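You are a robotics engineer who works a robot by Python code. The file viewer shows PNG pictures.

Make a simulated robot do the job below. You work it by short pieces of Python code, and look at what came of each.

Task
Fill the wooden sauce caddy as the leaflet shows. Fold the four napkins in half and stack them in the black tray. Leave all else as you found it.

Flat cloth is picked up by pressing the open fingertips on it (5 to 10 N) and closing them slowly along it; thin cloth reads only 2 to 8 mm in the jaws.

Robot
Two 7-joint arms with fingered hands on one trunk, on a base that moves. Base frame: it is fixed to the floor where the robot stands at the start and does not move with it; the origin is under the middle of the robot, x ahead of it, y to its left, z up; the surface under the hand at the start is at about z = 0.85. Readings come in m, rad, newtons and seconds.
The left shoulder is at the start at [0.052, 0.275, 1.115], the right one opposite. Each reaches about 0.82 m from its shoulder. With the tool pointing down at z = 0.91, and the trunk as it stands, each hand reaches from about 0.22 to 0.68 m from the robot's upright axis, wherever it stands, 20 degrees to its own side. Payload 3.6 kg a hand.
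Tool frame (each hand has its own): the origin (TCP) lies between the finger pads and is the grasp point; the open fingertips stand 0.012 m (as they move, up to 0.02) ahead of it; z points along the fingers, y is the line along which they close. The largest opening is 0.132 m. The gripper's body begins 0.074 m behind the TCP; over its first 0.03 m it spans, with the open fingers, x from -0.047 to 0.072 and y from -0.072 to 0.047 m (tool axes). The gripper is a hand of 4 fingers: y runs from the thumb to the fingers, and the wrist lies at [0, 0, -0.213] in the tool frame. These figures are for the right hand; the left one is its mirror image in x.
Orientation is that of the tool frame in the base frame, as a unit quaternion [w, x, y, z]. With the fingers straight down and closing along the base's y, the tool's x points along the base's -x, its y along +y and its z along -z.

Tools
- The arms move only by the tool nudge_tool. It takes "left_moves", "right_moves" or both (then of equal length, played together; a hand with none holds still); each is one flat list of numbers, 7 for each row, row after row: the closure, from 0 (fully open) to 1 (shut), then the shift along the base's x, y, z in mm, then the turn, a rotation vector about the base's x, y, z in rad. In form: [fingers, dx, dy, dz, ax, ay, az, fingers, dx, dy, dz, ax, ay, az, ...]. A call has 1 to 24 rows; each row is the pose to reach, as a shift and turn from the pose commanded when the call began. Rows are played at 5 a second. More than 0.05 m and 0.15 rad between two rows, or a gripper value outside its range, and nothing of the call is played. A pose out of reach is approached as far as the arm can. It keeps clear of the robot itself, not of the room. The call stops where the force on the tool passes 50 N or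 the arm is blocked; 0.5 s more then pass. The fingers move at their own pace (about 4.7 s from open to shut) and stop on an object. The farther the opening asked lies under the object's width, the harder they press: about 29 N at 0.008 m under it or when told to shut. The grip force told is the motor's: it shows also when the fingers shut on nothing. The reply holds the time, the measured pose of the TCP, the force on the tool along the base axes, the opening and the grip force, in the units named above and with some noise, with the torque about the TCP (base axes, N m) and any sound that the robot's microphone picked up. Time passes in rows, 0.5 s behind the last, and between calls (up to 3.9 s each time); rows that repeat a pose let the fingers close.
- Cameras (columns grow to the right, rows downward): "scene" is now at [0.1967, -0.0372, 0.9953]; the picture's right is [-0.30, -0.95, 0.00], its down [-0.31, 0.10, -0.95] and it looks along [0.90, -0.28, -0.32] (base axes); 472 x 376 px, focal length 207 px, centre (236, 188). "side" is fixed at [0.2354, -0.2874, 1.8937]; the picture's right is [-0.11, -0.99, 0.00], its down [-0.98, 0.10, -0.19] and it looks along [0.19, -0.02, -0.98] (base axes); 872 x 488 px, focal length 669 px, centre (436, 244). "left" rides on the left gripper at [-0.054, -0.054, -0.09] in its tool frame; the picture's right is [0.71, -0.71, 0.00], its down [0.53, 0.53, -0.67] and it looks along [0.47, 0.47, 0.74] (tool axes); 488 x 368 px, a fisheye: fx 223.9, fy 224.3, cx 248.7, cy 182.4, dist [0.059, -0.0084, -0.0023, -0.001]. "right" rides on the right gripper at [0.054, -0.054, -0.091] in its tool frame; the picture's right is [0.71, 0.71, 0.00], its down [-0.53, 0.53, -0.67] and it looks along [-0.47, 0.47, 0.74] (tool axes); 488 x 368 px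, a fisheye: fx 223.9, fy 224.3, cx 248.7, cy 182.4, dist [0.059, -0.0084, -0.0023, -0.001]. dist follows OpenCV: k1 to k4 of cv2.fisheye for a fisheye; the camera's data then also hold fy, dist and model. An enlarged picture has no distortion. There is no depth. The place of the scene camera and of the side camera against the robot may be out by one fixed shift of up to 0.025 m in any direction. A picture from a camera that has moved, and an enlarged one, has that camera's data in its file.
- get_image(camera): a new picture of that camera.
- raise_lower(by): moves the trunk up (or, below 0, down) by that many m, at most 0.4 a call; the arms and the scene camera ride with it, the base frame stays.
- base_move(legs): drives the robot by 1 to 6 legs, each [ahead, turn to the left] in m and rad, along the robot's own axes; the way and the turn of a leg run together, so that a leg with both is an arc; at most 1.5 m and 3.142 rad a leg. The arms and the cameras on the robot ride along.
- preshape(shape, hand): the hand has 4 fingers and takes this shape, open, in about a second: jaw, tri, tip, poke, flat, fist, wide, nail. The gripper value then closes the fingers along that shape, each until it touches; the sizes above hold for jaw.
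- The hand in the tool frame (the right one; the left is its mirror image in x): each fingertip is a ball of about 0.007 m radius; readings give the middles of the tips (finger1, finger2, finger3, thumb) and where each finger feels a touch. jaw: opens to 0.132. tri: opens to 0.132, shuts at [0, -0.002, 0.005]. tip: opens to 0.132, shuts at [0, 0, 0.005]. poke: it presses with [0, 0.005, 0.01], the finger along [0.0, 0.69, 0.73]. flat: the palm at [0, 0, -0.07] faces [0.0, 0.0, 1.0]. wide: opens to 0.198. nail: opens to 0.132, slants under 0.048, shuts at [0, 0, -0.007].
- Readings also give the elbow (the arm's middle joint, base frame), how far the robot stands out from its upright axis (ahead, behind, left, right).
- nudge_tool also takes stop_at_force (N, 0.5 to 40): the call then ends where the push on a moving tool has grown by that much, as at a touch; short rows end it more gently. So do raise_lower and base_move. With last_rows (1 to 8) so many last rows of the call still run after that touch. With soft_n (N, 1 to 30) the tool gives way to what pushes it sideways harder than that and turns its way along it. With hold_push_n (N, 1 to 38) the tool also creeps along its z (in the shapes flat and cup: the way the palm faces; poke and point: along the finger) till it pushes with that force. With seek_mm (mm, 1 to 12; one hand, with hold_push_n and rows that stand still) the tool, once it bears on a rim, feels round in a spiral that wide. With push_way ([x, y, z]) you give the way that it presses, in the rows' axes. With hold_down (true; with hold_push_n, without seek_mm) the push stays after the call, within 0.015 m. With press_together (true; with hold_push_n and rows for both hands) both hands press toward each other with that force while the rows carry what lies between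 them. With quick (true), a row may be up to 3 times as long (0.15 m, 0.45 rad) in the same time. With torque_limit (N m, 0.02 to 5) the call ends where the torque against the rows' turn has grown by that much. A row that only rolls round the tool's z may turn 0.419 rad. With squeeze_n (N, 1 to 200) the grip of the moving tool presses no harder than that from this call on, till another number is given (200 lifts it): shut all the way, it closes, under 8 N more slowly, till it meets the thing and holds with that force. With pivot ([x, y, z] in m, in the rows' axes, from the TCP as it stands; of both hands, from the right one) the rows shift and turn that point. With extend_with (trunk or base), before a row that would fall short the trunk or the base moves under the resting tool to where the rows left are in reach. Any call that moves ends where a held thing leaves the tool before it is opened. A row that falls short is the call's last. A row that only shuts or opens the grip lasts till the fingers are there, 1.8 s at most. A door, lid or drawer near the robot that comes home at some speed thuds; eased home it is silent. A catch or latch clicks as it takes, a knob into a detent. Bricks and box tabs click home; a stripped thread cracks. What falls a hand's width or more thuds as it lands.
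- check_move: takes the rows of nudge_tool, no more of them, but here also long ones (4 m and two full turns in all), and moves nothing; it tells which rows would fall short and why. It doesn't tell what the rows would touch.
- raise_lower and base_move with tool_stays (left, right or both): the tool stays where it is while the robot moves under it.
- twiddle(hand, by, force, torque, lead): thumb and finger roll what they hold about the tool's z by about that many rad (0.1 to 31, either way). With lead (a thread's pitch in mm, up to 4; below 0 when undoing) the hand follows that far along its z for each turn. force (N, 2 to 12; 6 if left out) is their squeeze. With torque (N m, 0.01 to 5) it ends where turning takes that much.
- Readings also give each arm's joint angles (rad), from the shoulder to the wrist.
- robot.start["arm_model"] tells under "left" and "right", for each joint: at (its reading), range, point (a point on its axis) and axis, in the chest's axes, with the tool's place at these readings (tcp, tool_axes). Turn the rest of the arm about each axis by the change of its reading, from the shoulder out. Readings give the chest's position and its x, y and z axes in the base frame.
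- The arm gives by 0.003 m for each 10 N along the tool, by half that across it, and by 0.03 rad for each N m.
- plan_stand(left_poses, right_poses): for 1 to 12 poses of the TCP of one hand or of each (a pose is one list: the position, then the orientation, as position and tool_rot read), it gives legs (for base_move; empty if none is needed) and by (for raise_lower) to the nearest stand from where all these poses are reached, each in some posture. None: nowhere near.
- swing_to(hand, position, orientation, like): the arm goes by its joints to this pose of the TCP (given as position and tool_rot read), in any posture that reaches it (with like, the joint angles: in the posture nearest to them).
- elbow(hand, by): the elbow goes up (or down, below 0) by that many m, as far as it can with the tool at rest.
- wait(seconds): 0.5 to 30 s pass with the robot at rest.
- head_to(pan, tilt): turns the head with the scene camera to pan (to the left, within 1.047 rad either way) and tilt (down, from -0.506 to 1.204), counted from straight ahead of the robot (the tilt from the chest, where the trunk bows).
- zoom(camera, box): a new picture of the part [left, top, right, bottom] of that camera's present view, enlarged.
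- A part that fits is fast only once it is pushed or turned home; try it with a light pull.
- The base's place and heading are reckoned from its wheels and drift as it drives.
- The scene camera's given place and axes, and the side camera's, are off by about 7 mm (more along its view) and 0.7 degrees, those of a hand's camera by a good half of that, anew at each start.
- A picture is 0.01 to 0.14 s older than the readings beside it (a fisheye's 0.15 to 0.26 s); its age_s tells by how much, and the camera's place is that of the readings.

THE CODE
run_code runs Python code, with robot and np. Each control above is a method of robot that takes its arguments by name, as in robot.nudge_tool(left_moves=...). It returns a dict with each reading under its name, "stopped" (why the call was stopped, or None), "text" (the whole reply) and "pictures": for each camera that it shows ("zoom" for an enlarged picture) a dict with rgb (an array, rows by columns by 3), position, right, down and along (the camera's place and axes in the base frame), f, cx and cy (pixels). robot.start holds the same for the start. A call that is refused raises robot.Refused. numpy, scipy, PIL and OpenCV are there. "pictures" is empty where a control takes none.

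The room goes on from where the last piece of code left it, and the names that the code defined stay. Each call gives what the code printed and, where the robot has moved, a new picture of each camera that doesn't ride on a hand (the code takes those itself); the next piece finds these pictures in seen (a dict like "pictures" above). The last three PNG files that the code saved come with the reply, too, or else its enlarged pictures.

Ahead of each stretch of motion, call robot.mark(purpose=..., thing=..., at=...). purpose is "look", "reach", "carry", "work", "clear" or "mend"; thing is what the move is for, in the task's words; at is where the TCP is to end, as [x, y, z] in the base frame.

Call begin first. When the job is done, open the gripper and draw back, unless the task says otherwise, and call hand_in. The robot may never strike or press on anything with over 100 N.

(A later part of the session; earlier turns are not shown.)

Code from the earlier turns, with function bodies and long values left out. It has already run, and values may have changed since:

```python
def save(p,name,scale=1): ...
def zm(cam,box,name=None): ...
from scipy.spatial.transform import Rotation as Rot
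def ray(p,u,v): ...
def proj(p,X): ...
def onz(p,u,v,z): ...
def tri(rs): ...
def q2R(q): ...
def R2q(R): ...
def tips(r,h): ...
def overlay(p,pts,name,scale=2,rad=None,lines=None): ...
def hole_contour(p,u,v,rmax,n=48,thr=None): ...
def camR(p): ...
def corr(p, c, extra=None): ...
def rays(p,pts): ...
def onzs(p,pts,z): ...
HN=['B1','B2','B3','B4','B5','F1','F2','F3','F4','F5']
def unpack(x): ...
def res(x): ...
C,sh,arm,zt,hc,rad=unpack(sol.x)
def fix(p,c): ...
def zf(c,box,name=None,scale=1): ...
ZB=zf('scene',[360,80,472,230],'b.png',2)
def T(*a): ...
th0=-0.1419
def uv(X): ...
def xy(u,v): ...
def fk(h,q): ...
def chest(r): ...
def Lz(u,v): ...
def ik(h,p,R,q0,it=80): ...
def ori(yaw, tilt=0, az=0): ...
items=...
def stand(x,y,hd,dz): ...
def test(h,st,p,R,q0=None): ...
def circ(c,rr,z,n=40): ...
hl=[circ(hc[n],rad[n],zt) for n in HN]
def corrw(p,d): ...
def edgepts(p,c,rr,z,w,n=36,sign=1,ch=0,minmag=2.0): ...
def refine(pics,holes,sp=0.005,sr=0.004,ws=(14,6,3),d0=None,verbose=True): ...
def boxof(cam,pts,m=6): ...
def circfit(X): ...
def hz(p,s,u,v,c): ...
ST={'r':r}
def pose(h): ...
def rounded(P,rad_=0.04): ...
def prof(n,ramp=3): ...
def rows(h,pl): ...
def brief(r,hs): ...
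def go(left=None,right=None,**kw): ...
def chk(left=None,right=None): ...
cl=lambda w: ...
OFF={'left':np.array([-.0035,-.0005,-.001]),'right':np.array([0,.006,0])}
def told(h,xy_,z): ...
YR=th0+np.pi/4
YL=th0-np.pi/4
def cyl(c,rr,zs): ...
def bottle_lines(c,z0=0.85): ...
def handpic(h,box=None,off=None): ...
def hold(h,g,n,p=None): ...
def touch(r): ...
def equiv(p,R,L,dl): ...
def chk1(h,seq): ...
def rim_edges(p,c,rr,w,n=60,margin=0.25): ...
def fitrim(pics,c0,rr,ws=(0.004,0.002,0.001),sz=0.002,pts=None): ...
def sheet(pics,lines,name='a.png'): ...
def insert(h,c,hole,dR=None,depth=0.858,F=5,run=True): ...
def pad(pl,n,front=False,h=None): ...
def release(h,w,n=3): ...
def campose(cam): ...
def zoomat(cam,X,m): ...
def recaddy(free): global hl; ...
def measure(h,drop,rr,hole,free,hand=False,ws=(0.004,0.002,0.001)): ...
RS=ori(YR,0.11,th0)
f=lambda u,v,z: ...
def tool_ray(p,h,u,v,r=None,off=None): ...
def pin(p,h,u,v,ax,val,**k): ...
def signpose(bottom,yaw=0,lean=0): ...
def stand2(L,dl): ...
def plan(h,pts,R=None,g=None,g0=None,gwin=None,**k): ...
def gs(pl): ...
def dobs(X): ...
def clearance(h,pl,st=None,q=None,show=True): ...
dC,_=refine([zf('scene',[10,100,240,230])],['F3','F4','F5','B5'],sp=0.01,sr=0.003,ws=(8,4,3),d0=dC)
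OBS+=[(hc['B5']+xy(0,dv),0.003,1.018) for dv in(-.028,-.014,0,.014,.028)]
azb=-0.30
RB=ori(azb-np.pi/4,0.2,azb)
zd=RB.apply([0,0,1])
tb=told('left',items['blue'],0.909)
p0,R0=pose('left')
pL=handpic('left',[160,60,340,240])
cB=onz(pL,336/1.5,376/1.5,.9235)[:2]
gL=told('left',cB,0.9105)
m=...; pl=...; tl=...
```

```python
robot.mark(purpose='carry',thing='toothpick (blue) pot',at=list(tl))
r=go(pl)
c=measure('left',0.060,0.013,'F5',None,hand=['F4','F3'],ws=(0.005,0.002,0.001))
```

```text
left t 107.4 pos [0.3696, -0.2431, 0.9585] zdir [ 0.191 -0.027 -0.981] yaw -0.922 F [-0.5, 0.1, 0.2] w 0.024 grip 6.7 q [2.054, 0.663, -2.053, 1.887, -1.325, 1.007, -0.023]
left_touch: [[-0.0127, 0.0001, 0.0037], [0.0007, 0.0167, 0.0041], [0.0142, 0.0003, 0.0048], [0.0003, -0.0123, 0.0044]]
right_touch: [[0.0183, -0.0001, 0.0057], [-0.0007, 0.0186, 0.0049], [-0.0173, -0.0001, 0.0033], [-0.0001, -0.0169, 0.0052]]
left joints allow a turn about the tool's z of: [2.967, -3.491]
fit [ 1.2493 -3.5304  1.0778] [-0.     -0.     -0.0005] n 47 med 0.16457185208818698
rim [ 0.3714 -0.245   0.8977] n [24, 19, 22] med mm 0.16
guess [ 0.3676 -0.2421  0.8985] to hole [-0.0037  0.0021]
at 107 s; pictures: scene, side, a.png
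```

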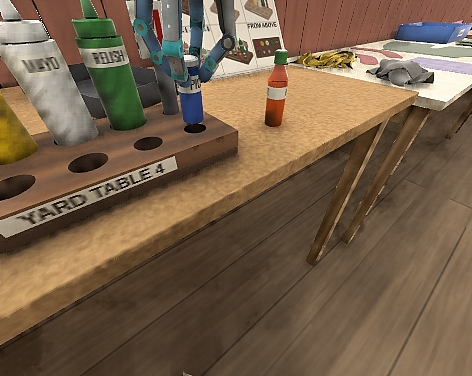

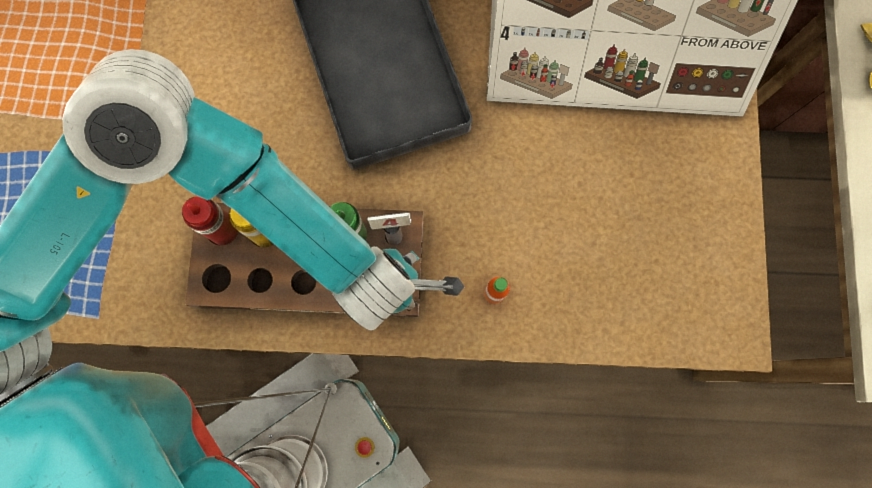

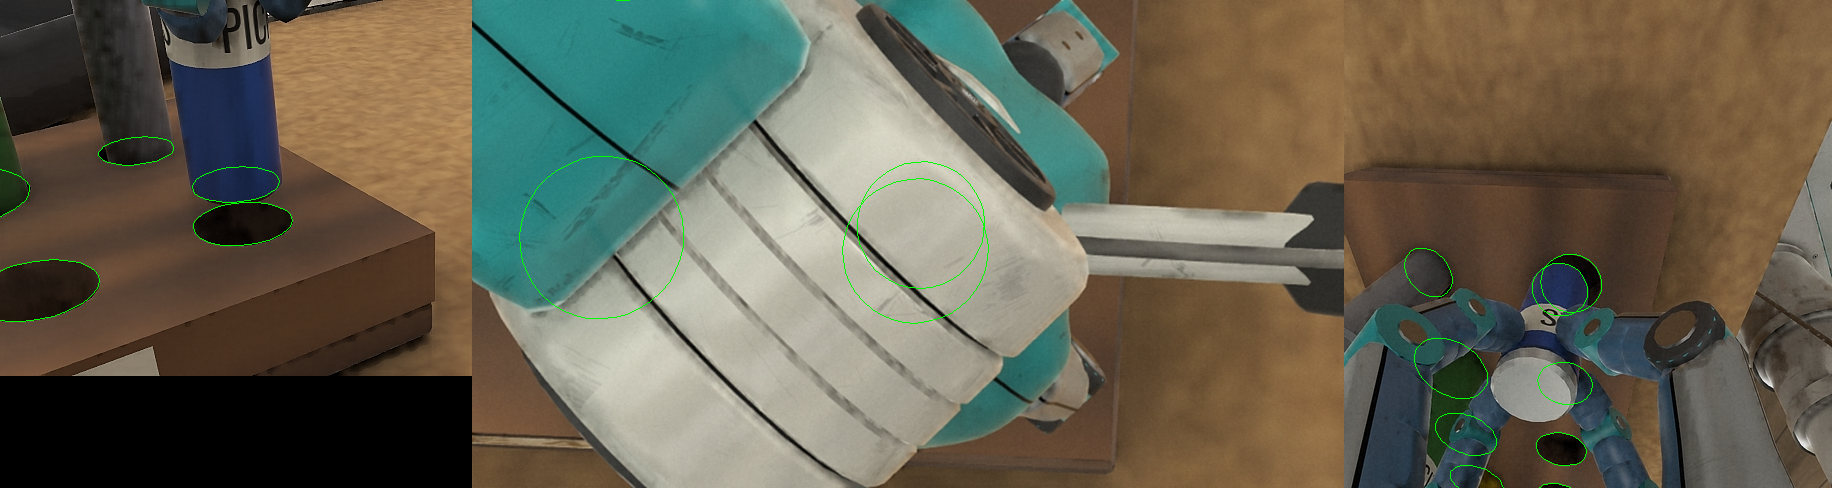

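```python
def measure(h,drop,rr,hole,free=None,hand=False,ws=(0.004,0.002,0.001),cams=('scene','side')):
    p0,R0=pose(h); c0=p0+OFF[h]+(np.array(drop) if hasattr(drop,'__len__') else np.array([0,0,-drop]))
    pics=[zoomat(k,c0,0.055) for k in cams]
    if hand:
        ph=corrw(zoomat(h,c0,0.085),np.r_[OFF[h],0,0,0]); d,_=refine([ph],hand,ws=(20,10,5,3),sr=0.002); pics.append(corrw(ph,d))
    c=fitrim(pics,c0,rr,ws=ws); print('guess',c0,'to hole',hc[hole]-c[:2])
    sheet(pics,[circ(hc[n],rad[n],zt) for n in HN]+[circ(c,rr,c[2])]); return c
c2=measure('left',c-pose('left')[0]-OFF['left'],0.013,'F5',hand=['F4','F3'],ws=(0.002,0.001),cams=('scene',))
assert np.linalg.norm(c2-c)<0.0015
THING='toothpick (blue) pot'
r=insert('left',c2,'F5',depth=0.860,F=4)
p0,R0=pose('left')
if p0[2]<0.93:
    OBS.append((hc['F5'],0.0135,0.938))
    OFF['left']=np.array([-.003,.000,-.001]); tg=told('left',items['pep'],0.965); RP=ori(YL)
    pl=hold('left',cl(0.05),3)+plan('left',[p0+[-0.012,0,0.07],p0+[-0.005,0.02,0.165],tg+[-0.03,-0.03,0.11],tg],RP,cl(0.06),g0=cl(0.05),gwin=0.3,rad_=[0.03,0.05,0.06],step=0.044,rwin=(0.3,0.9))
    print(gs(pl)); q,m=clearance('left',pl[5:],show=False);print(m)
    if chk(pl) and m.min()>0.008:
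        robot.mark(purpose='reach',thing='pepper shaker',at=list(tg-[0,0,.053]))
        r=go(pl)
        pL=handpic('left',[160,60,340,240]);overlay(pL,[],'b.png',1.5,lines=cyl(items['pep'],.017,[.85,.917])+cyl(items['pep'],.0115,[.9286]))
```

```text
fit [ 1.4111 -3.7753  1.217 ] [-0.0002  0.      0.0002] n 42 med 0.1375019803617679
rim [ 0.3714 -0.2451  0.8977] n [24, 22] med mm 0.14
guess [ 0.3714 -0.245   0.8977] to hole [-0.0037  0.0022]
every row is in reach
left t 109.8 pos [0.3653, -0.2414, 0.9256] zdir [ 0.191 -0.027 -0.981] yaw -0.924 F [0.1, -0.2, 0.3] w 0.0242 grip 7.4 q [2.009, 0.606, -2.094, 1.878, -1.386, 0.944, 0.038]
STOPPED stopped in row 7 (left hand): the force on the tool changed by as much as was asked; the commanded pose now lies on the row's line, as far along as the tool got
left_touch: [[-0.0139, -0.0001, 0.0035], [0.0001, 0.016, 0.0038], [0.015, 0.0006, 0.0049], [-0.0003, -0.0122, 0.0055]]
right_touch: [[0.0179, -0.0001, 0.0046], [0.0, 0.0187, 0.0044], [-0.0179, 0.0002, 0.005], [0.0002, -0.0171, 0.0047]]
left joints allow a turn about the tool's z of: [2.967, -3.316]
stopped in row 7 (left hand): the force on the tool changed by as much as was asked; the commanded pose now lies on the row's line, as far along as the tool got
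bottom z 0.8647673074204667
[0.62, 0.62, 0.62, 0.62, 0.62, 0.62, 0.62, 0.62, 0.55, 0.55, 0.55, 0.55, 0.55, 0.55, 0.55, 0.55, 0.55, 0.55, 0.55, 0.55, 0.55]
[0.066  0.0204 0.0862 0.1693]
every row is in reach
left t 115.2 pos [0.6745, 0.1185, 0.9655] zdir [ 0.004 -0.002 -1.   ] yaw -0.92 F [-0.4, 0.0, 0.0] w 0.0602 grip 0.1 q [1.925, 2.192, -2.18, 2.0, -1.487, 1.309, -1.33]
right_touch: [[0.0178, 0.0, 0.0052], [-0.0002, 0.019, 0.0057], [-0.0181, -0.0006, 0.0049], [-0.0004, -0.017, 0.0046]]
left joints allow a turn about the tool's z of: [1.571, -4.189]
at 115 s; pictures: scene, side, a.png, b.png
```

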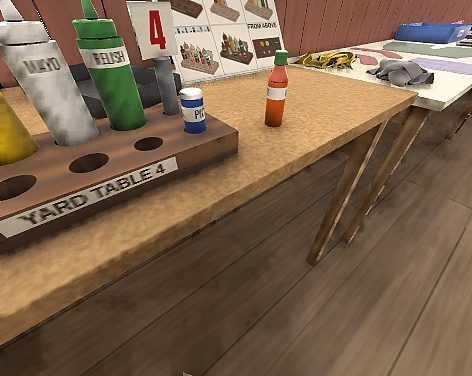

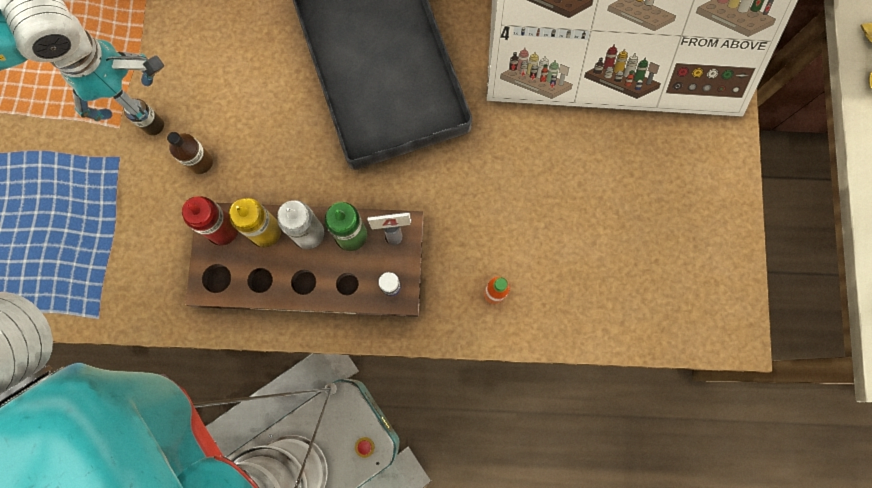

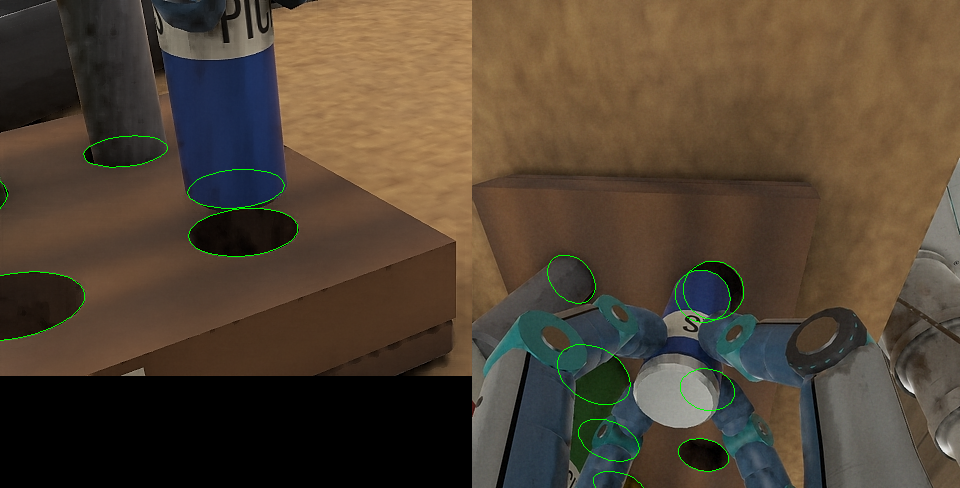

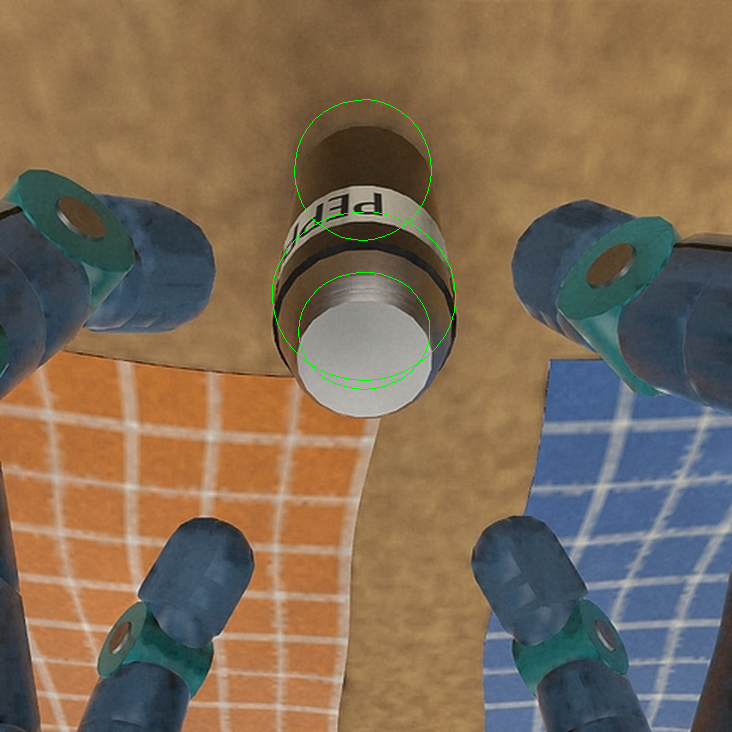

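```python
cP=onz(pL,364/1.5,360/1.5,.9286)[:2]; print(cP,items['pep'])
dpep=np.array(items['pep'])-cP; OFFmid=OFF['left']+np.r_[dpep,0]; print(OFFmid)
gL=told('left',cP,0.9125)
pl=plan('left',[gL+[0,0,0.03],gL],RP,cl(0.054),n=4,ramp=1,rad_=0.01)+[(1.0,gL,RP)]*4
if chk(pl):
    robot.mark(purpose='reach',thing='pepper shaker',at=list(gL))
    r=go(pl,squeeze_n=8)
    if 0.026<r['left_gripper_width']<0.036 and not r['stopped']:
        OBS=[o for o in OBS if np.linalg.norm(o[0]-items['pep'])>0.001]
        OFF['left']=np.array([0.000,-.003,0.0005]); tl=told('left',hc['F3'],0.961); pL0,_=pose('left')
        pl=plan('left',[pL0+[0,0,0.12],[0.55,-0.03,1.125],np.r_[xy(0.385,-0.07),1.125],np.r_[xy(0.39,-0.06),1.0],tl],RP,1.0,rad_=[0.05,0.08,0.04,0.02],step=0.044)
        print(len(pl),gs(pl)); ok=chk(pl); q,m=clearance('left',pl,show=False);print(m)
        mp=min(dobs(p-[0,0,0.063])-0.017 for _,p,_ in pl);print('pot',mp)
        if ok and m.min()>0.006 and mp>0.008:
            robot.mark(purpose='carry',thing='pepper shaker',at=list(tl))
            r=go(pl)
            c=measure('left',0.063,0.0168,'F3',hand=['F4','F2'],ws=(0.005,0.002,0.001),cams=('scene',))
```

```text
[0.6712 0.1234] (0.6705, 0.1182)
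[-0.0037 -0.0052 -0.001 ]
every row is in reach
left t 118.8 pos [0.6733, 0.1235, 0.9137] zdir [ 0.004 -0.002 -1.   ] yaw -0.926 F [0.0, 0.2, 0.0] w 0.0294 grip 8.4 q [1.716, 2.103, -2.204, 1.988, -1.494, 1.063, -1.328]
left_touch: [[-0.0164, -0.0004, 0.005], [-0.0002, 0.0199, 0.0053], [0.0191, 0.0008, 0.0055], [0.0004, -0.0164, 0.0042]]
right_touch: [[0.017, 0.0003, 0.0051], [0.0008, 0.0193, 0.0045], [-0.019, 0.0002, 0.0045], [-0.0004, -0.0172, 0.0051]]
left joints allow a turn about the tool's z of: [1.571, -4.189]
18 [1.0, 1.0, 1.0, 1.0, 1.0, 1.0, 1.0, 1.0, 1.0, 1.0, 1.0, 1.0, 1.0, 1.0, 1.0, 1.0, 1.0, 1.0]
every row is in reach
[0.0133 0.014  0.0503 0.1029]
pot 0.016222604418739038
left t 122.8 pos [0.3866, -0.1115, 0.9605] zdir [ 0.001  0.006 -1.   ] yaw -0.926 F [-0.4, 0.1, -0.4] w 0.0302 grip 8.3 q [1.799, 1.161, -1.815, 2.353, -1.499, 1.122, 0.033]
left_touch: [[-0.0168, -0.0002, 0.0047], [-0.0003, 0.0192, 0.0048], [0.0191, 0.0009, 0.0042], [-0.0006, -0.0157, 0.0053]]
right_touch: [[0.017, 0.0, 0.0049], [-0.0003, 0.0191, 0.0052], [-0.0181, -0.0004, 0.0049], [-0.0003, -0.0176, 0.005]]
left joints allow a turn about the tool's z of: [2.967, -2.967]
fit [ 0.2832 -2.9674 -0.7616] [-0.     -0.0001 -0.0001] n 47 med 0.07998573213193265
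rim [ 0.3871 -0.1159  0.8971] n [23, 21] med mm 0.26
guess [ 0.3866 -0.1145  0.898 ] to hole [-0.001   0.0014]
at 123 s; pictures: scene, side, a.png
```

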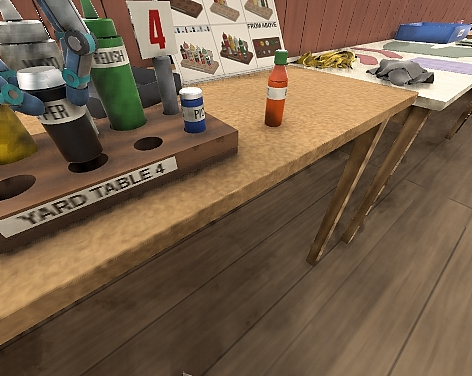

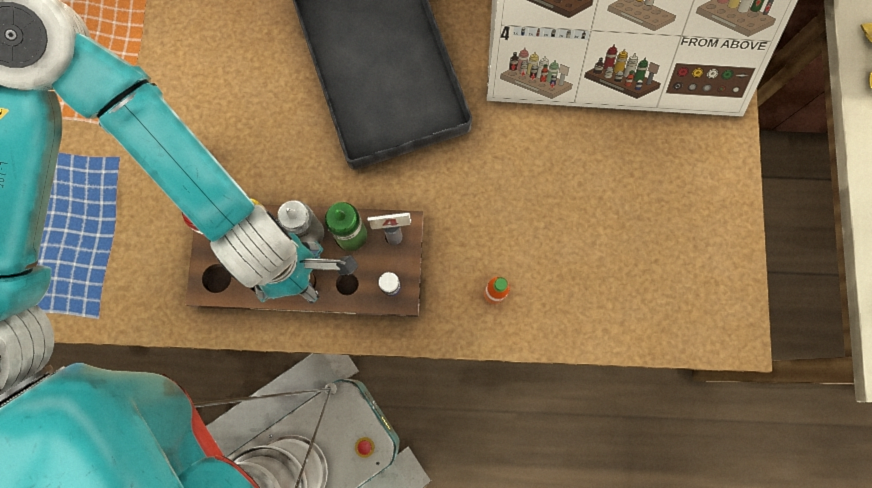

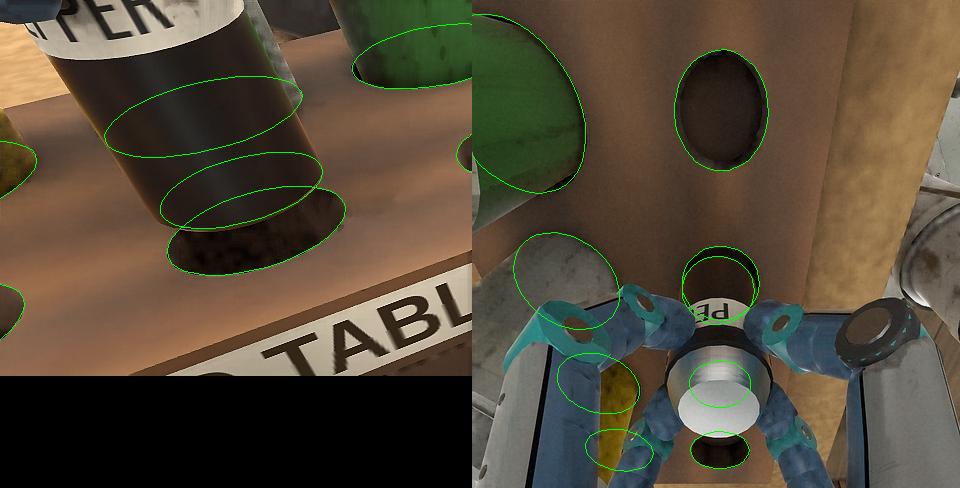

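```python
THING='pepper shaker'
c[:2]=c[:2]*0.7+0.3*np.array([0.3866,-0.1145])
r=insert('left',c,'F3',depth=0.860,F=4)
p0,R0=pose('left')
if p0[2]<0.932:
    OBS.append((hc['F3'],0.0175,0.944))
    OFF['left']=np.array([-.003,-.005,-.001]); tg=told('left',items['vin'],0.99)
    pl=hold('left',cl(0.054),3)+plan('left',[p0+[-0.008,0,0.05],p0+[-0.008,0.0,0.16],tg+[-0.015,-0.01,0.09],tg],RP,cl(0.066),g0=cl(0.054),gwin=0.45,rad_=[0.02,0.035,0.05],step=0.042)
    print(gs(pl)); q,m=clearance('left',pl[5:],show=False);print(m)
    if chk(pl) and m.min()>0.006:
        robot.mark(purpose='reach',thing='vinegar bottle',at=list(tg-[0,0,.07]))
        r=go(pl)
        pL=handpic('left',[160,60,340,240]);overlay(pL,[],'b.png',1.5,lines=cyl(items['vin'],.02,[.85,.924])+cyl(items['vin'],.0085,[.9624]))
```

```text
every row is in reach
left t 125.1 pos [0.3857, -0.1107, 0.9267] zdir [ 0.003  0.005 -1.   ] yaw -0.926 F [-0.2, 0.0, 0.1] w 0.031 grip 7.8 q [1.721, 1.115, -1.845, 2.34, -1.613, 1.086, 0.082]
STOPPED stopped in row 7 (left hand): the force on the tool changed by as much as was asked; the commanded pose now lies on the row's line, as far along as the tool got
left_touch: [[-0.0169, -0.0002, 0.0047], [0.0001, 0.0201, 0.0047], [0.0195, 0.0007, 0.0049], [0.0, -0.0158, 0.0045]]
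right_touch: [[0.0175, -0.0002, 0.0044], [0.0, 0.0192, 0.005], [-0.0187, 0.0005, 0.005], [-0.0002, -0.0164, 0.005]]
left joints allow a turn about the tool's z of: [2.967, -2.793]
stopped in row 7 (left hand): the force on the tool changed by as much as was asked; the commanded pose now lies on the row's line, as far along as the tool got
bottom z 0.8633176359684893
[0.59, 0.59, 0.59, 0.59, 0.59, 0.59, 0.59, 0.59, 0.59, 0.5, 0.5, 0.5, 0.5, 0.5, 0.5, 0.5, 0.5, 0.5]
[0.0373 0.012  0.0746 0.1359]
every row is in reach
left t 130.0 pos [0.6036, 0.0496, 0.9904] zdir [-0.007 -0.001 -1.   ] yaw -0.929 F [-0.3, 0.2, 0.4] w 0.0658 grip 0.0 q [1.758, 2.044, -1.915, 2.217, -1.422, 1.309, -0.997]
right_touch: [[0.0179, 0.0003, 0.0052], [0.0002, 0.0192, 0.0051], [-0.0182, -0.0005, 0.0054], [0.0001, -0.0169, 0.006]]
left joints allow a turn about the tool's z of: [1.92, -4.014]
at 130 s; pictures: scene, side, b.png
```

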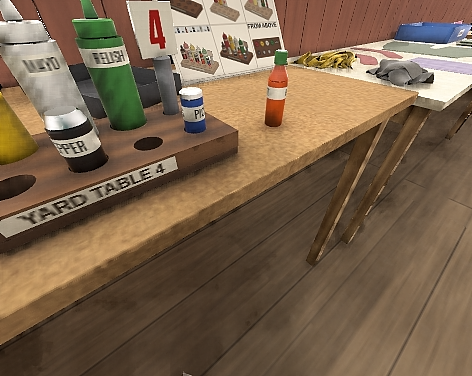

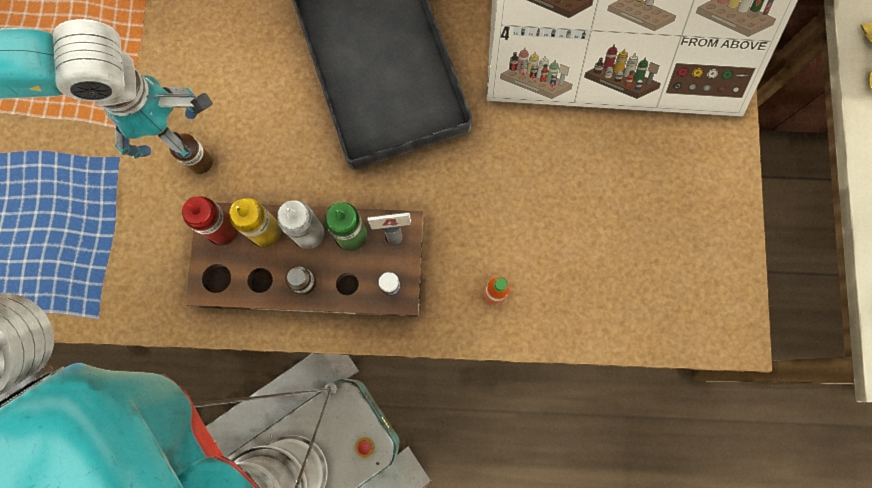

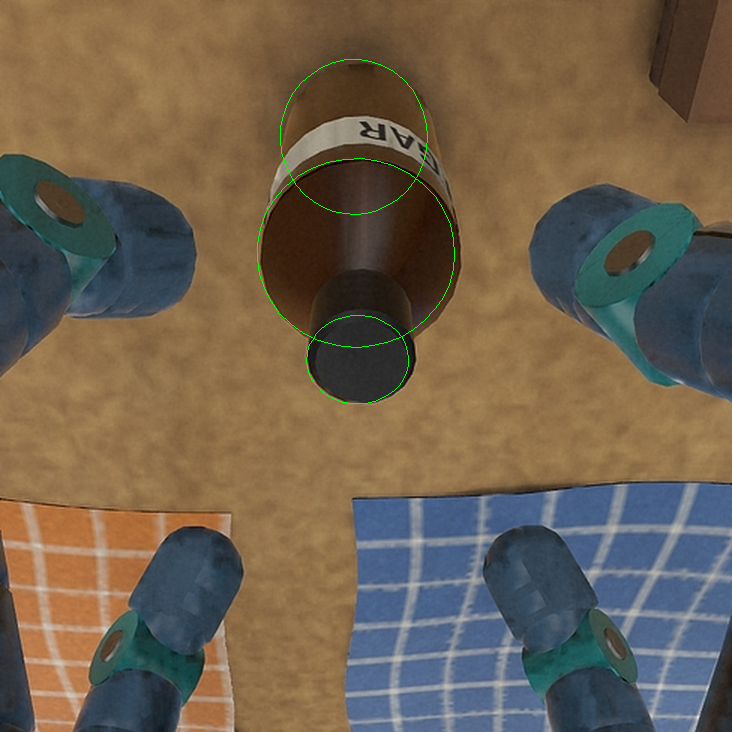

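```python
cV=onz(pL,361/1.5,359/1.5,.9624)[:2]; print(cV,items['vin'])
gL=told('left',cV,0.919)
pl=plan('left',[gL+[0,0,0.03],gL],RP,cl(0.06),n=5,ramp=1,rad_=0.01)+[(1.0,gL,RP)]*4
if chk(pl):
    robot.mark(purpose='reach',thing='vinegar bottle',at=list(gL))
    r=go(pl,squeeze_n=9)
    if 0.032<r['left_gripper_width']<0.043 and not r['stopped']:
        OBS=[o for o in OBS if np.linalg.norm(o[0]-items['vin'])>0.001]
        pL0,_=pose('left')
        pl=plan('left',[pL0+[0,0,0.05],pL0+[-0.02,0.0,0.085]],RP,1.0,step=0.03)
        robot.mark(purpose='carry',thing='vinegar bottle',at=list(np.r_[hc['F1'],0.934]))
        r=go(pl)
        if not r['stopped']:
            r=robot.base_move(legs=[[0.11,0.80]]);ST['r']=r;brief(r,['left','right']);print(r['robot x, y, heading'],r['left_elbow'])
            overlay(campose('scene'),[],'a.png',2,lines=hl)
```

```text
[0.5998 0.0441] (0.6004, 0.0445)
every row is in reach
left t 133.7 pos [0.6023, 0.0487, 0.9203] zdir [ 0.004 -0.    -1.   ] yaw -0.929 F [-0.4, -0.2, 0.1] w 0.0354 grip 8.7 q [1.6, 1.941, -2.014, 2.211, -1.571, 1.065, -0.922]
left_touch: [[-0.0203, -0.0006, 0.005], [0.0001, 0.0223, 0.0053], [0.0223, -0.0003, 0.0049], [-0.0002, -0.0184, 0.0046]]
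right_touch: [[0.018, 0.0003, 0.0045], [0.0002, 0.0192, 0.0053], [-0.0183, 0.0006, 0.0047], [-0.0003, -0.0171, 0.0051]]
left joints allow a turn about the tool's z of: [2.094, -3.84]
left t 135.1 pos [0.5822, 0.0495, 1.006] zdir [-0.007 -0.001 -1.   ] yaw -0.929 F [-0.3, -0.2, -1.1] w 0.0354 grip 9.1 q [1.717, 2.066, -1.805, 2.293, -1.395, 1.354, -0.935]
left_touch: [[-0.0204, -0.0003, 0.0045], [0.0, 0.0227, 0.0056], [0.0214, -0.0003, 0.0053], [-0.0001, -0.0173, 0.0057]]
right_touch: [[0.0176, 0.0004, 0.0059], [0.0002, 0.0194, 0.0054], [-0.0183, 0.0002, 0.0053], [-0.0002, -0.0171, 0.0049]]
left joints allow a turn about the tool's z of: [1.92, -3.84]
left t 138.3 pos [0.5138, 0.3504, 1.0055] zdir [-0.002 -0.002 -1.   ] yaw -0.132 F [-0.1, -0.2, -0.9] w 0.0354 grip 8.8 q [1.714, 2.065, -1.805, 2.292, -1.398, 1.353, -0.937]
right t 138.3 pos [0.3715, -0.4803, 1.0612] zdir [ 0.109 -0.005 -0.994] yaw 0.732 F [0.0, -0.1, -1.0] w 0.0307 grip 7.7 q [1.138, 1.689, -0.873, 2.21, -1.34, 1.51, 1.407]
left_touch: [[-0.0199, 0.0003, 0.0057], [-0.0002, 0.0228, 0.0056], [0.0222, -0.0008, 0.0047], [0.0, -0.0172, 0.0042]]
right_touch: [[0.0165, -0.0004, 0.005], [-0.0003, 0.0189, 0.0047], [-0.018, -0.0006, 0.0049], [0.0002, -0.0159, 0.0045]]
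[0.1239, -0.0278, -0.271] [0.2908, 0.5262, 1.278]
at 138 s; pictures: scene, side, a.png
```

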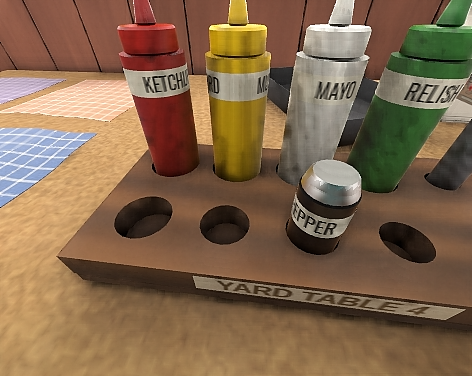

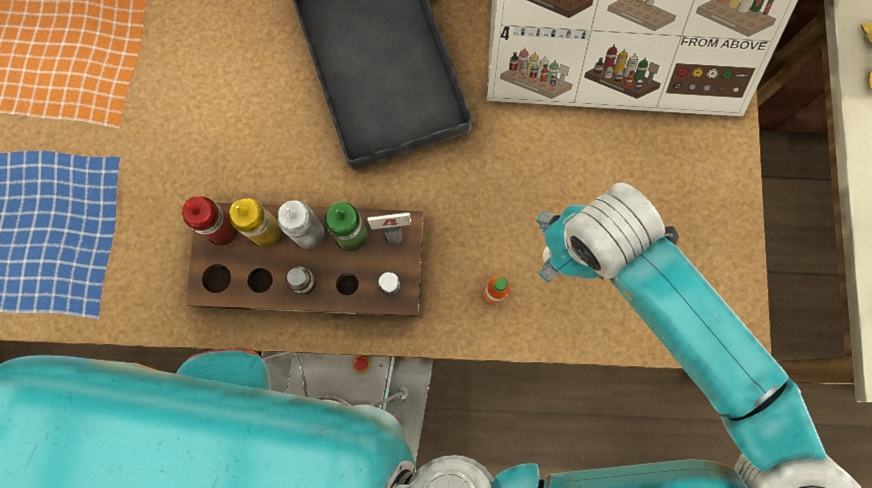

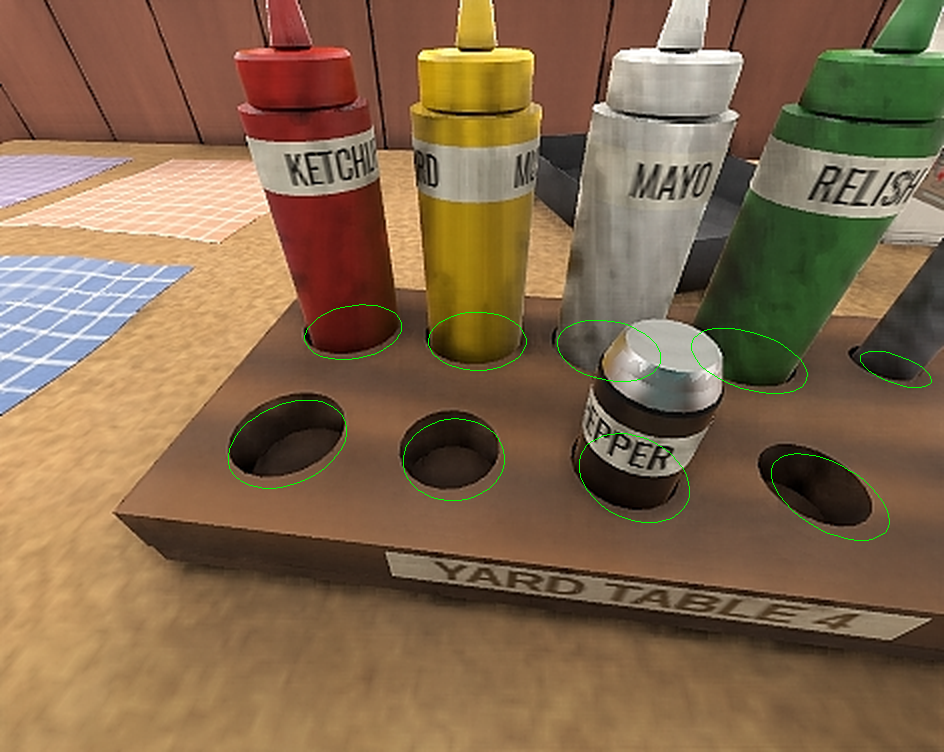

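```python
dC0=dC.copy()
dC,_=refine([zf('scene',[100,170,280,270]),zf('scene',[330,180,460,290])],['F1','F2','F4'],sp=0.01,sr=0.003,ws=(26,10,4,3),d0=dC)
odo=dC[:3]-np.array([-.007,.0012,.0004]); print('odo change',odo)
OFF['right']=np.array([-.0016,.0013,-.002])+odo*[1,1,0]
ts=told('right',hc['F2'],0.960); pR0,_=pose('right')
pr=plan('right',[np.r_[xy(0.385,-0.27),1.06],np.r_[xy(0.39,-0.005),1.03],ts],RS,1.0,rad_=[0.06,0.03],step=0.04)
ok=chk(right=pr); q,m=clearance('right',pr,show=False);print(m); mp=min(dobs(p-[0,0,0.063])-0.017 for _,p,_ in pr);print('pot',mp)
t=np.r_[hc['F1'],0.935]; print(chk1('left',[(t+[0,0.15,0.07],RP),(t+[0,0,0.04],RP),(t,RP)]))
t=told('right',hc['F2'],0.925); print(chk1('right',[(pr[len(pr)//2][1],RS),(t+[0,0,0.04],RS),(t,RS)]))
```

```text
fit [-7.7068  0.3233  0.3973] [-0.0002  0.001  -0.0017] n 108 med 0.0768456630785095
odo change [-0.0007 -0.0009 -0.    ]
every row is in reach
[0.0188 0.0167 0.0594 0.1001]
pot 0.011050993546463009
left hand would fall short: row 1, 2, 3 (row 1: joint 1, 4 at its end (1 is at the shoulder); short by 0.073 m and 0.279 rad; another posture of the a
every row is in reach
at 138 s; pictures: scene, side, 325_zoom.png, 326_zoom.png
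```

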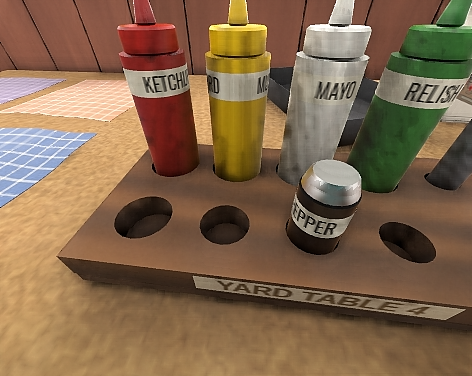

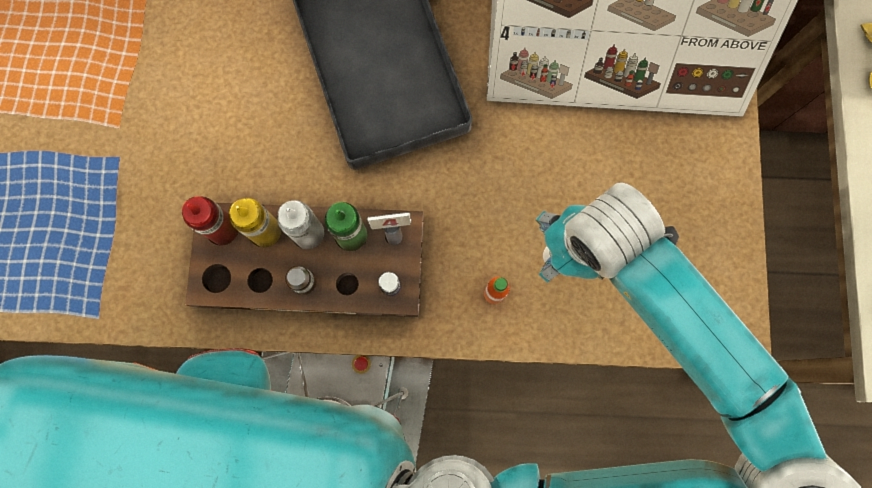

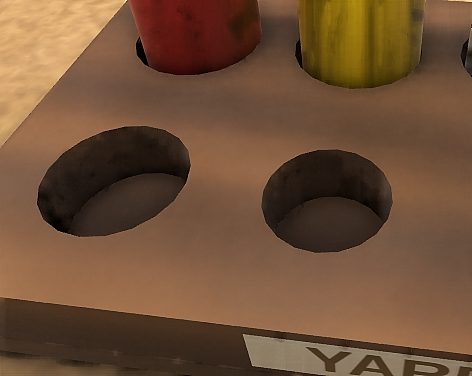

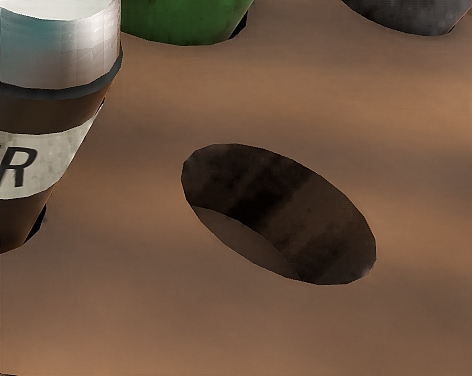

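```python
pr=plan('right',[np.r_[xy(0.385,-0.27),1.06],np.r_[xy(0.392,0.008),1.045],ts],RS,1.0,rad_=[0.06,0.03],step=0.04)
mp=min(dobs(p-[0,0,0.063])-0.017 for _,p,_ in pr);print('pot',mp,gs(pr))
if chk(right=pr):
    robot.mark(purpose='carry',thing='salt shaker',at=list(ts))
    r=go(right=pr)
    c=measure('right',0.062,0.017,'F2',hand=['F1'],ws=(0.005,0.002,0.001),cams=('scene',))
```

```text
pot 0.010971946834242467 [1.0, 1.0, 1.0, 1.0, 1.0, 1.0, 1.0, 1.0, 1.0, 1.0, 1.0, 1.0, 1.0, 1.0, 1.0, 1.0]
every row is in reach
right t 142.0 pos [0.3979, -0.0504, 0.9615] zdir [ 0.112 -0.015 -0.994] yaw 0.641 F [0.1, -0.1, -0.9] w 0.0307 grip 8.2 q [1.634, 0.234, -1.346, 1.972, -1.689, 1.532, 2.717]
left_touch: [[-0.0198, -0.0009, 0.0052], [0.0004, 0.0233, 0.004], [0.0215, -0.0002, 0.0052], [0.0004, -0.0184, 0.0054]]
right_touch: [[0.0168, -0.0004, 0.0049], [-0.0003, 0.0192, 0.0048], [-0.0177, -0.0001, 0.0055], [-0.0004, -0.0159, 0.004]]
right joints allow a turn about the tool's z of: [0.349, -4.538]
fit [  0.7802  28.386  -29.5191] [-0.0002 -0.0002  0.    ] n 20 med 0.7627001200224622
rim [ 0.396  -0.0498  0.8962] n [22, 12] med mm 0.18
guess [ 0.3956 -0.05    0.8975] to hole [-0.0008 -0.0005]
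at 142 s; pictures: scene, side, a.png
```

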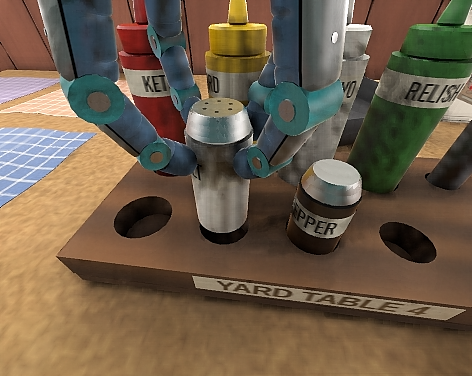

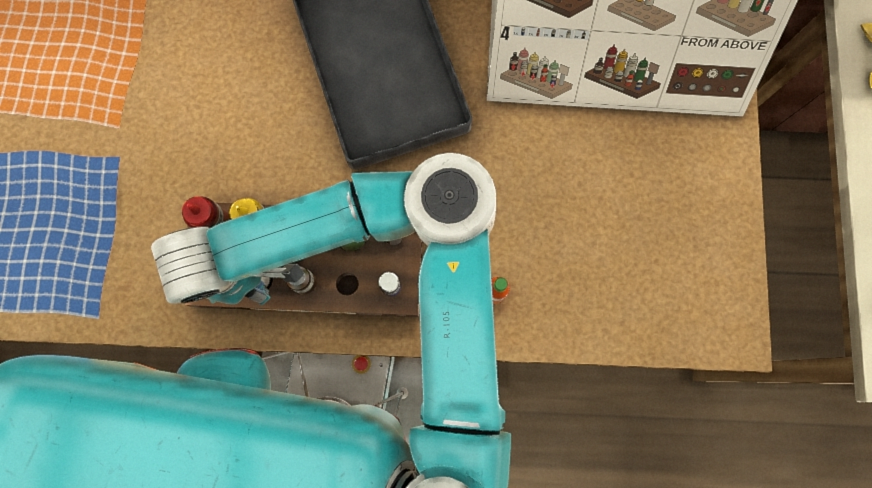

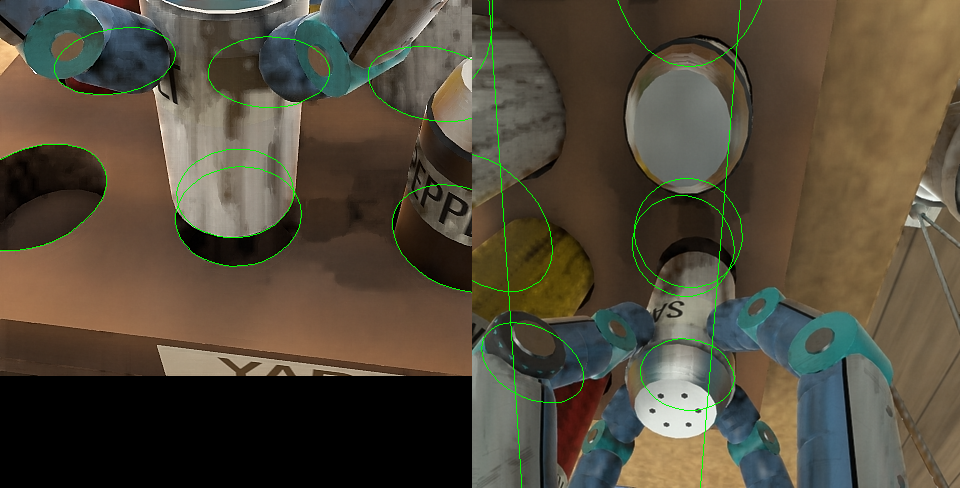

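```python
THING='salt shaker'
r=insert('right',c,'F2',depth=0.860,F=4)
print('hot body top',hz(ZB,2,872,397,items['hot']))
p0,R0=pose('right')
OBS.append((hc['F2'],0.0175,0.944))
OFF['right']=np.array([-.001,.004,0]); tg=told('right',items['hot'],1.0); RHt=ori(YR)
pr=hold('right',cl(0.054),3)+plan('right',[p0+[-0.008,0,0.07],np.r_[xy(0.39,-0.30),1.025],tg],RHt,cl(0.056),rad_=[0.02,0.04],step=0.04,rwin=(0.5,1))
OFF['left']=np.array([-.003,-.003,0]); tl=told('left',hc['F1'],0.968); pL0,_=pose('left')
pl=plan('left',[[0.53,0.14,1.10],[0.46,0.045,1.135],[tl[0]-0.004,tl[1]-0.002,1.125],tl],RP,1.0,rad_=[0.06,0.03,0.03],step=0.042,rwin=(0,0.6))
n=max(len(pr),len(pl)+5); pr=pad(pr,n); pl=pad(pl,n,True,'left')
print(gs(pr),gs(pl),n)
chk(pl,pr)
print(clearance('right',pr[5:],show=False)[1],clearance('left',pl,show=False)[1],min(dobs(p-[0,0,0.07])-0.02 for _,p,_ in pl))
print(min(np.linalg.norm((a[1]-b[1])[:2]) for a,b in zip(pl,pr)))
```

```text
every row is in reach
right t 144.0 pos [0.397, -0.0513, 0.9276] zdir [ 0.114 -0.014 -0.993] yaw 0.641 F [0.5, 0.1, 3.0] w 0.0307 grip 8.0 q [1.58, 0.215, -1.415, 1.963, -1.768, 1.492, 2.724]
left_touch: [[-0.0193, 0.0002, 0.0049], [0.0002, 0.0224, 0.0049], [0.0217, -0.0004, 0.0051], [-0.0002, -0.0181, 0.0047]]
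right_touch: [[0.0171, 0.0003, 0.0047], [-0.0004, 0.0188, 0.0052], [-0.0186, 0.0007, 0.0048], [-0.0003, -0.0159, 0.0054]]
right joints allow a turn about the tool's z of: [0.349, -5.76]
bottom z 0.8623476128537414
hot body top (np.float64(0.9235), 0.0159)
[0.59, 0.59, 0.59, 0.58, 0.58, 0.58, 0.58, 0.58, 0.58, 0.58, 0.58, 0.58, 0.58, 0.58, 0.58, 0.58, 0.58, 0.58, 0.58, 0.58, 0.58] [1.0, 1.0, 1.0, 1.0, 1.0, 1.0, 1.0, 1.0, 1.0, 1.0, 1.0, 1.0, 1.0, 1.0, 1.0, 1.0, 1.0, 1.0, 1.0, 1.0, 1.0] 21
every row is in reach
[0.0408 0.0144 0.0803 0.1315] [0.0155 0.0149 0.0516 0.1085] 0.02944240879645048
0.4131793096968461
at 144 s; pictures: scene, side
```

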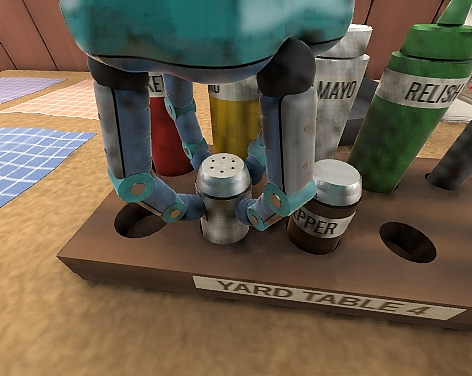

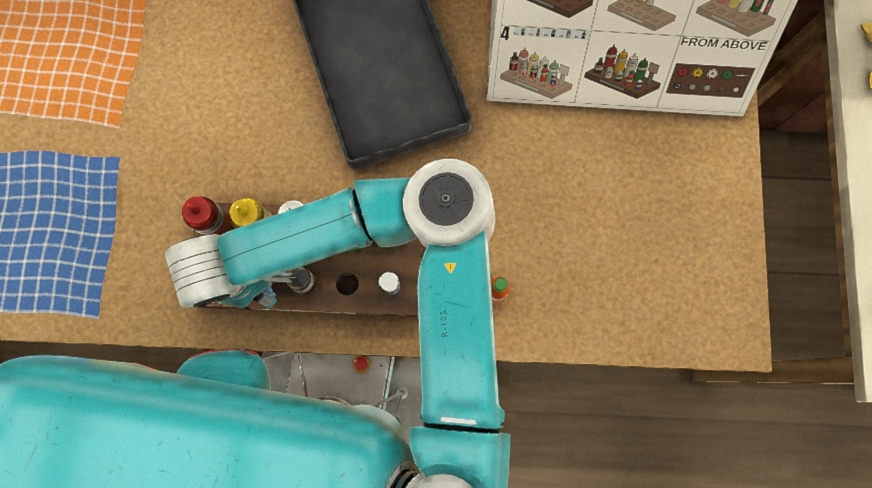

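```python
robot.mark(purpose='carry',thing='vinegar bottle',at=list(tl))
r=go(pl,pr)
c=measure('left',0.069,0.02,'F1',ws=(0.005,0.002,0.001),cams=('scene',))
pR=handpic('right',[160,60,340,240]);overlay(pR,[],'b.png',1.5,lines=cyl(items['hot'],.0155,[.85,.9235])+cyl(items['hot'],.0075,[.9694]))
pL=handpic('left',[180,50,320,190]);overlay(pL,[],'c.png',1.5,lines=hl+[circ(c,.02,c[2])])
```

```text
left t 149.5 pos [0.408, 0.0163, 0.9677] zdir [-0.002  0.001 -1.   ] yaw -0.929 F [0.0, -0.2, -1.1] w 0.035 grip 8.8 q [1.895, 0.798, -1.723, 2.409, -1.492, 1.087, -0.319]
right t 149.5 pos [0.3451, -0.4021, 0.9979] zdir [-0.001  0.004 -1.   ] yaw 0.643 F [-0.1, -0.2, 0.0] w 0.0554 grip 0.1 q [1.225, 1.508, -1.096, 2.402, -1.44, 1.475, 1.834]
left_touch: [[-0.0202, 0.0004, 0.0042], [-0.0007, 0.0237, 0.0053], [0.0211, -0.0003, 0.0052], [0.0005, -0.018, 0.0046]]
left joints allow a turn about the tool's z of: [2.618, -3.316]
right joints allow a turn about the tool's z of: [1.047, -4.712]
rim [0.4058 0.0115 0.8996] n [22] med mm 0.09
guess [0.405  0.0133 0.8987] to hole [-0.0014  0.0024]
at 149 s; pictures: scene, side, a.png, b.png, c.png
```

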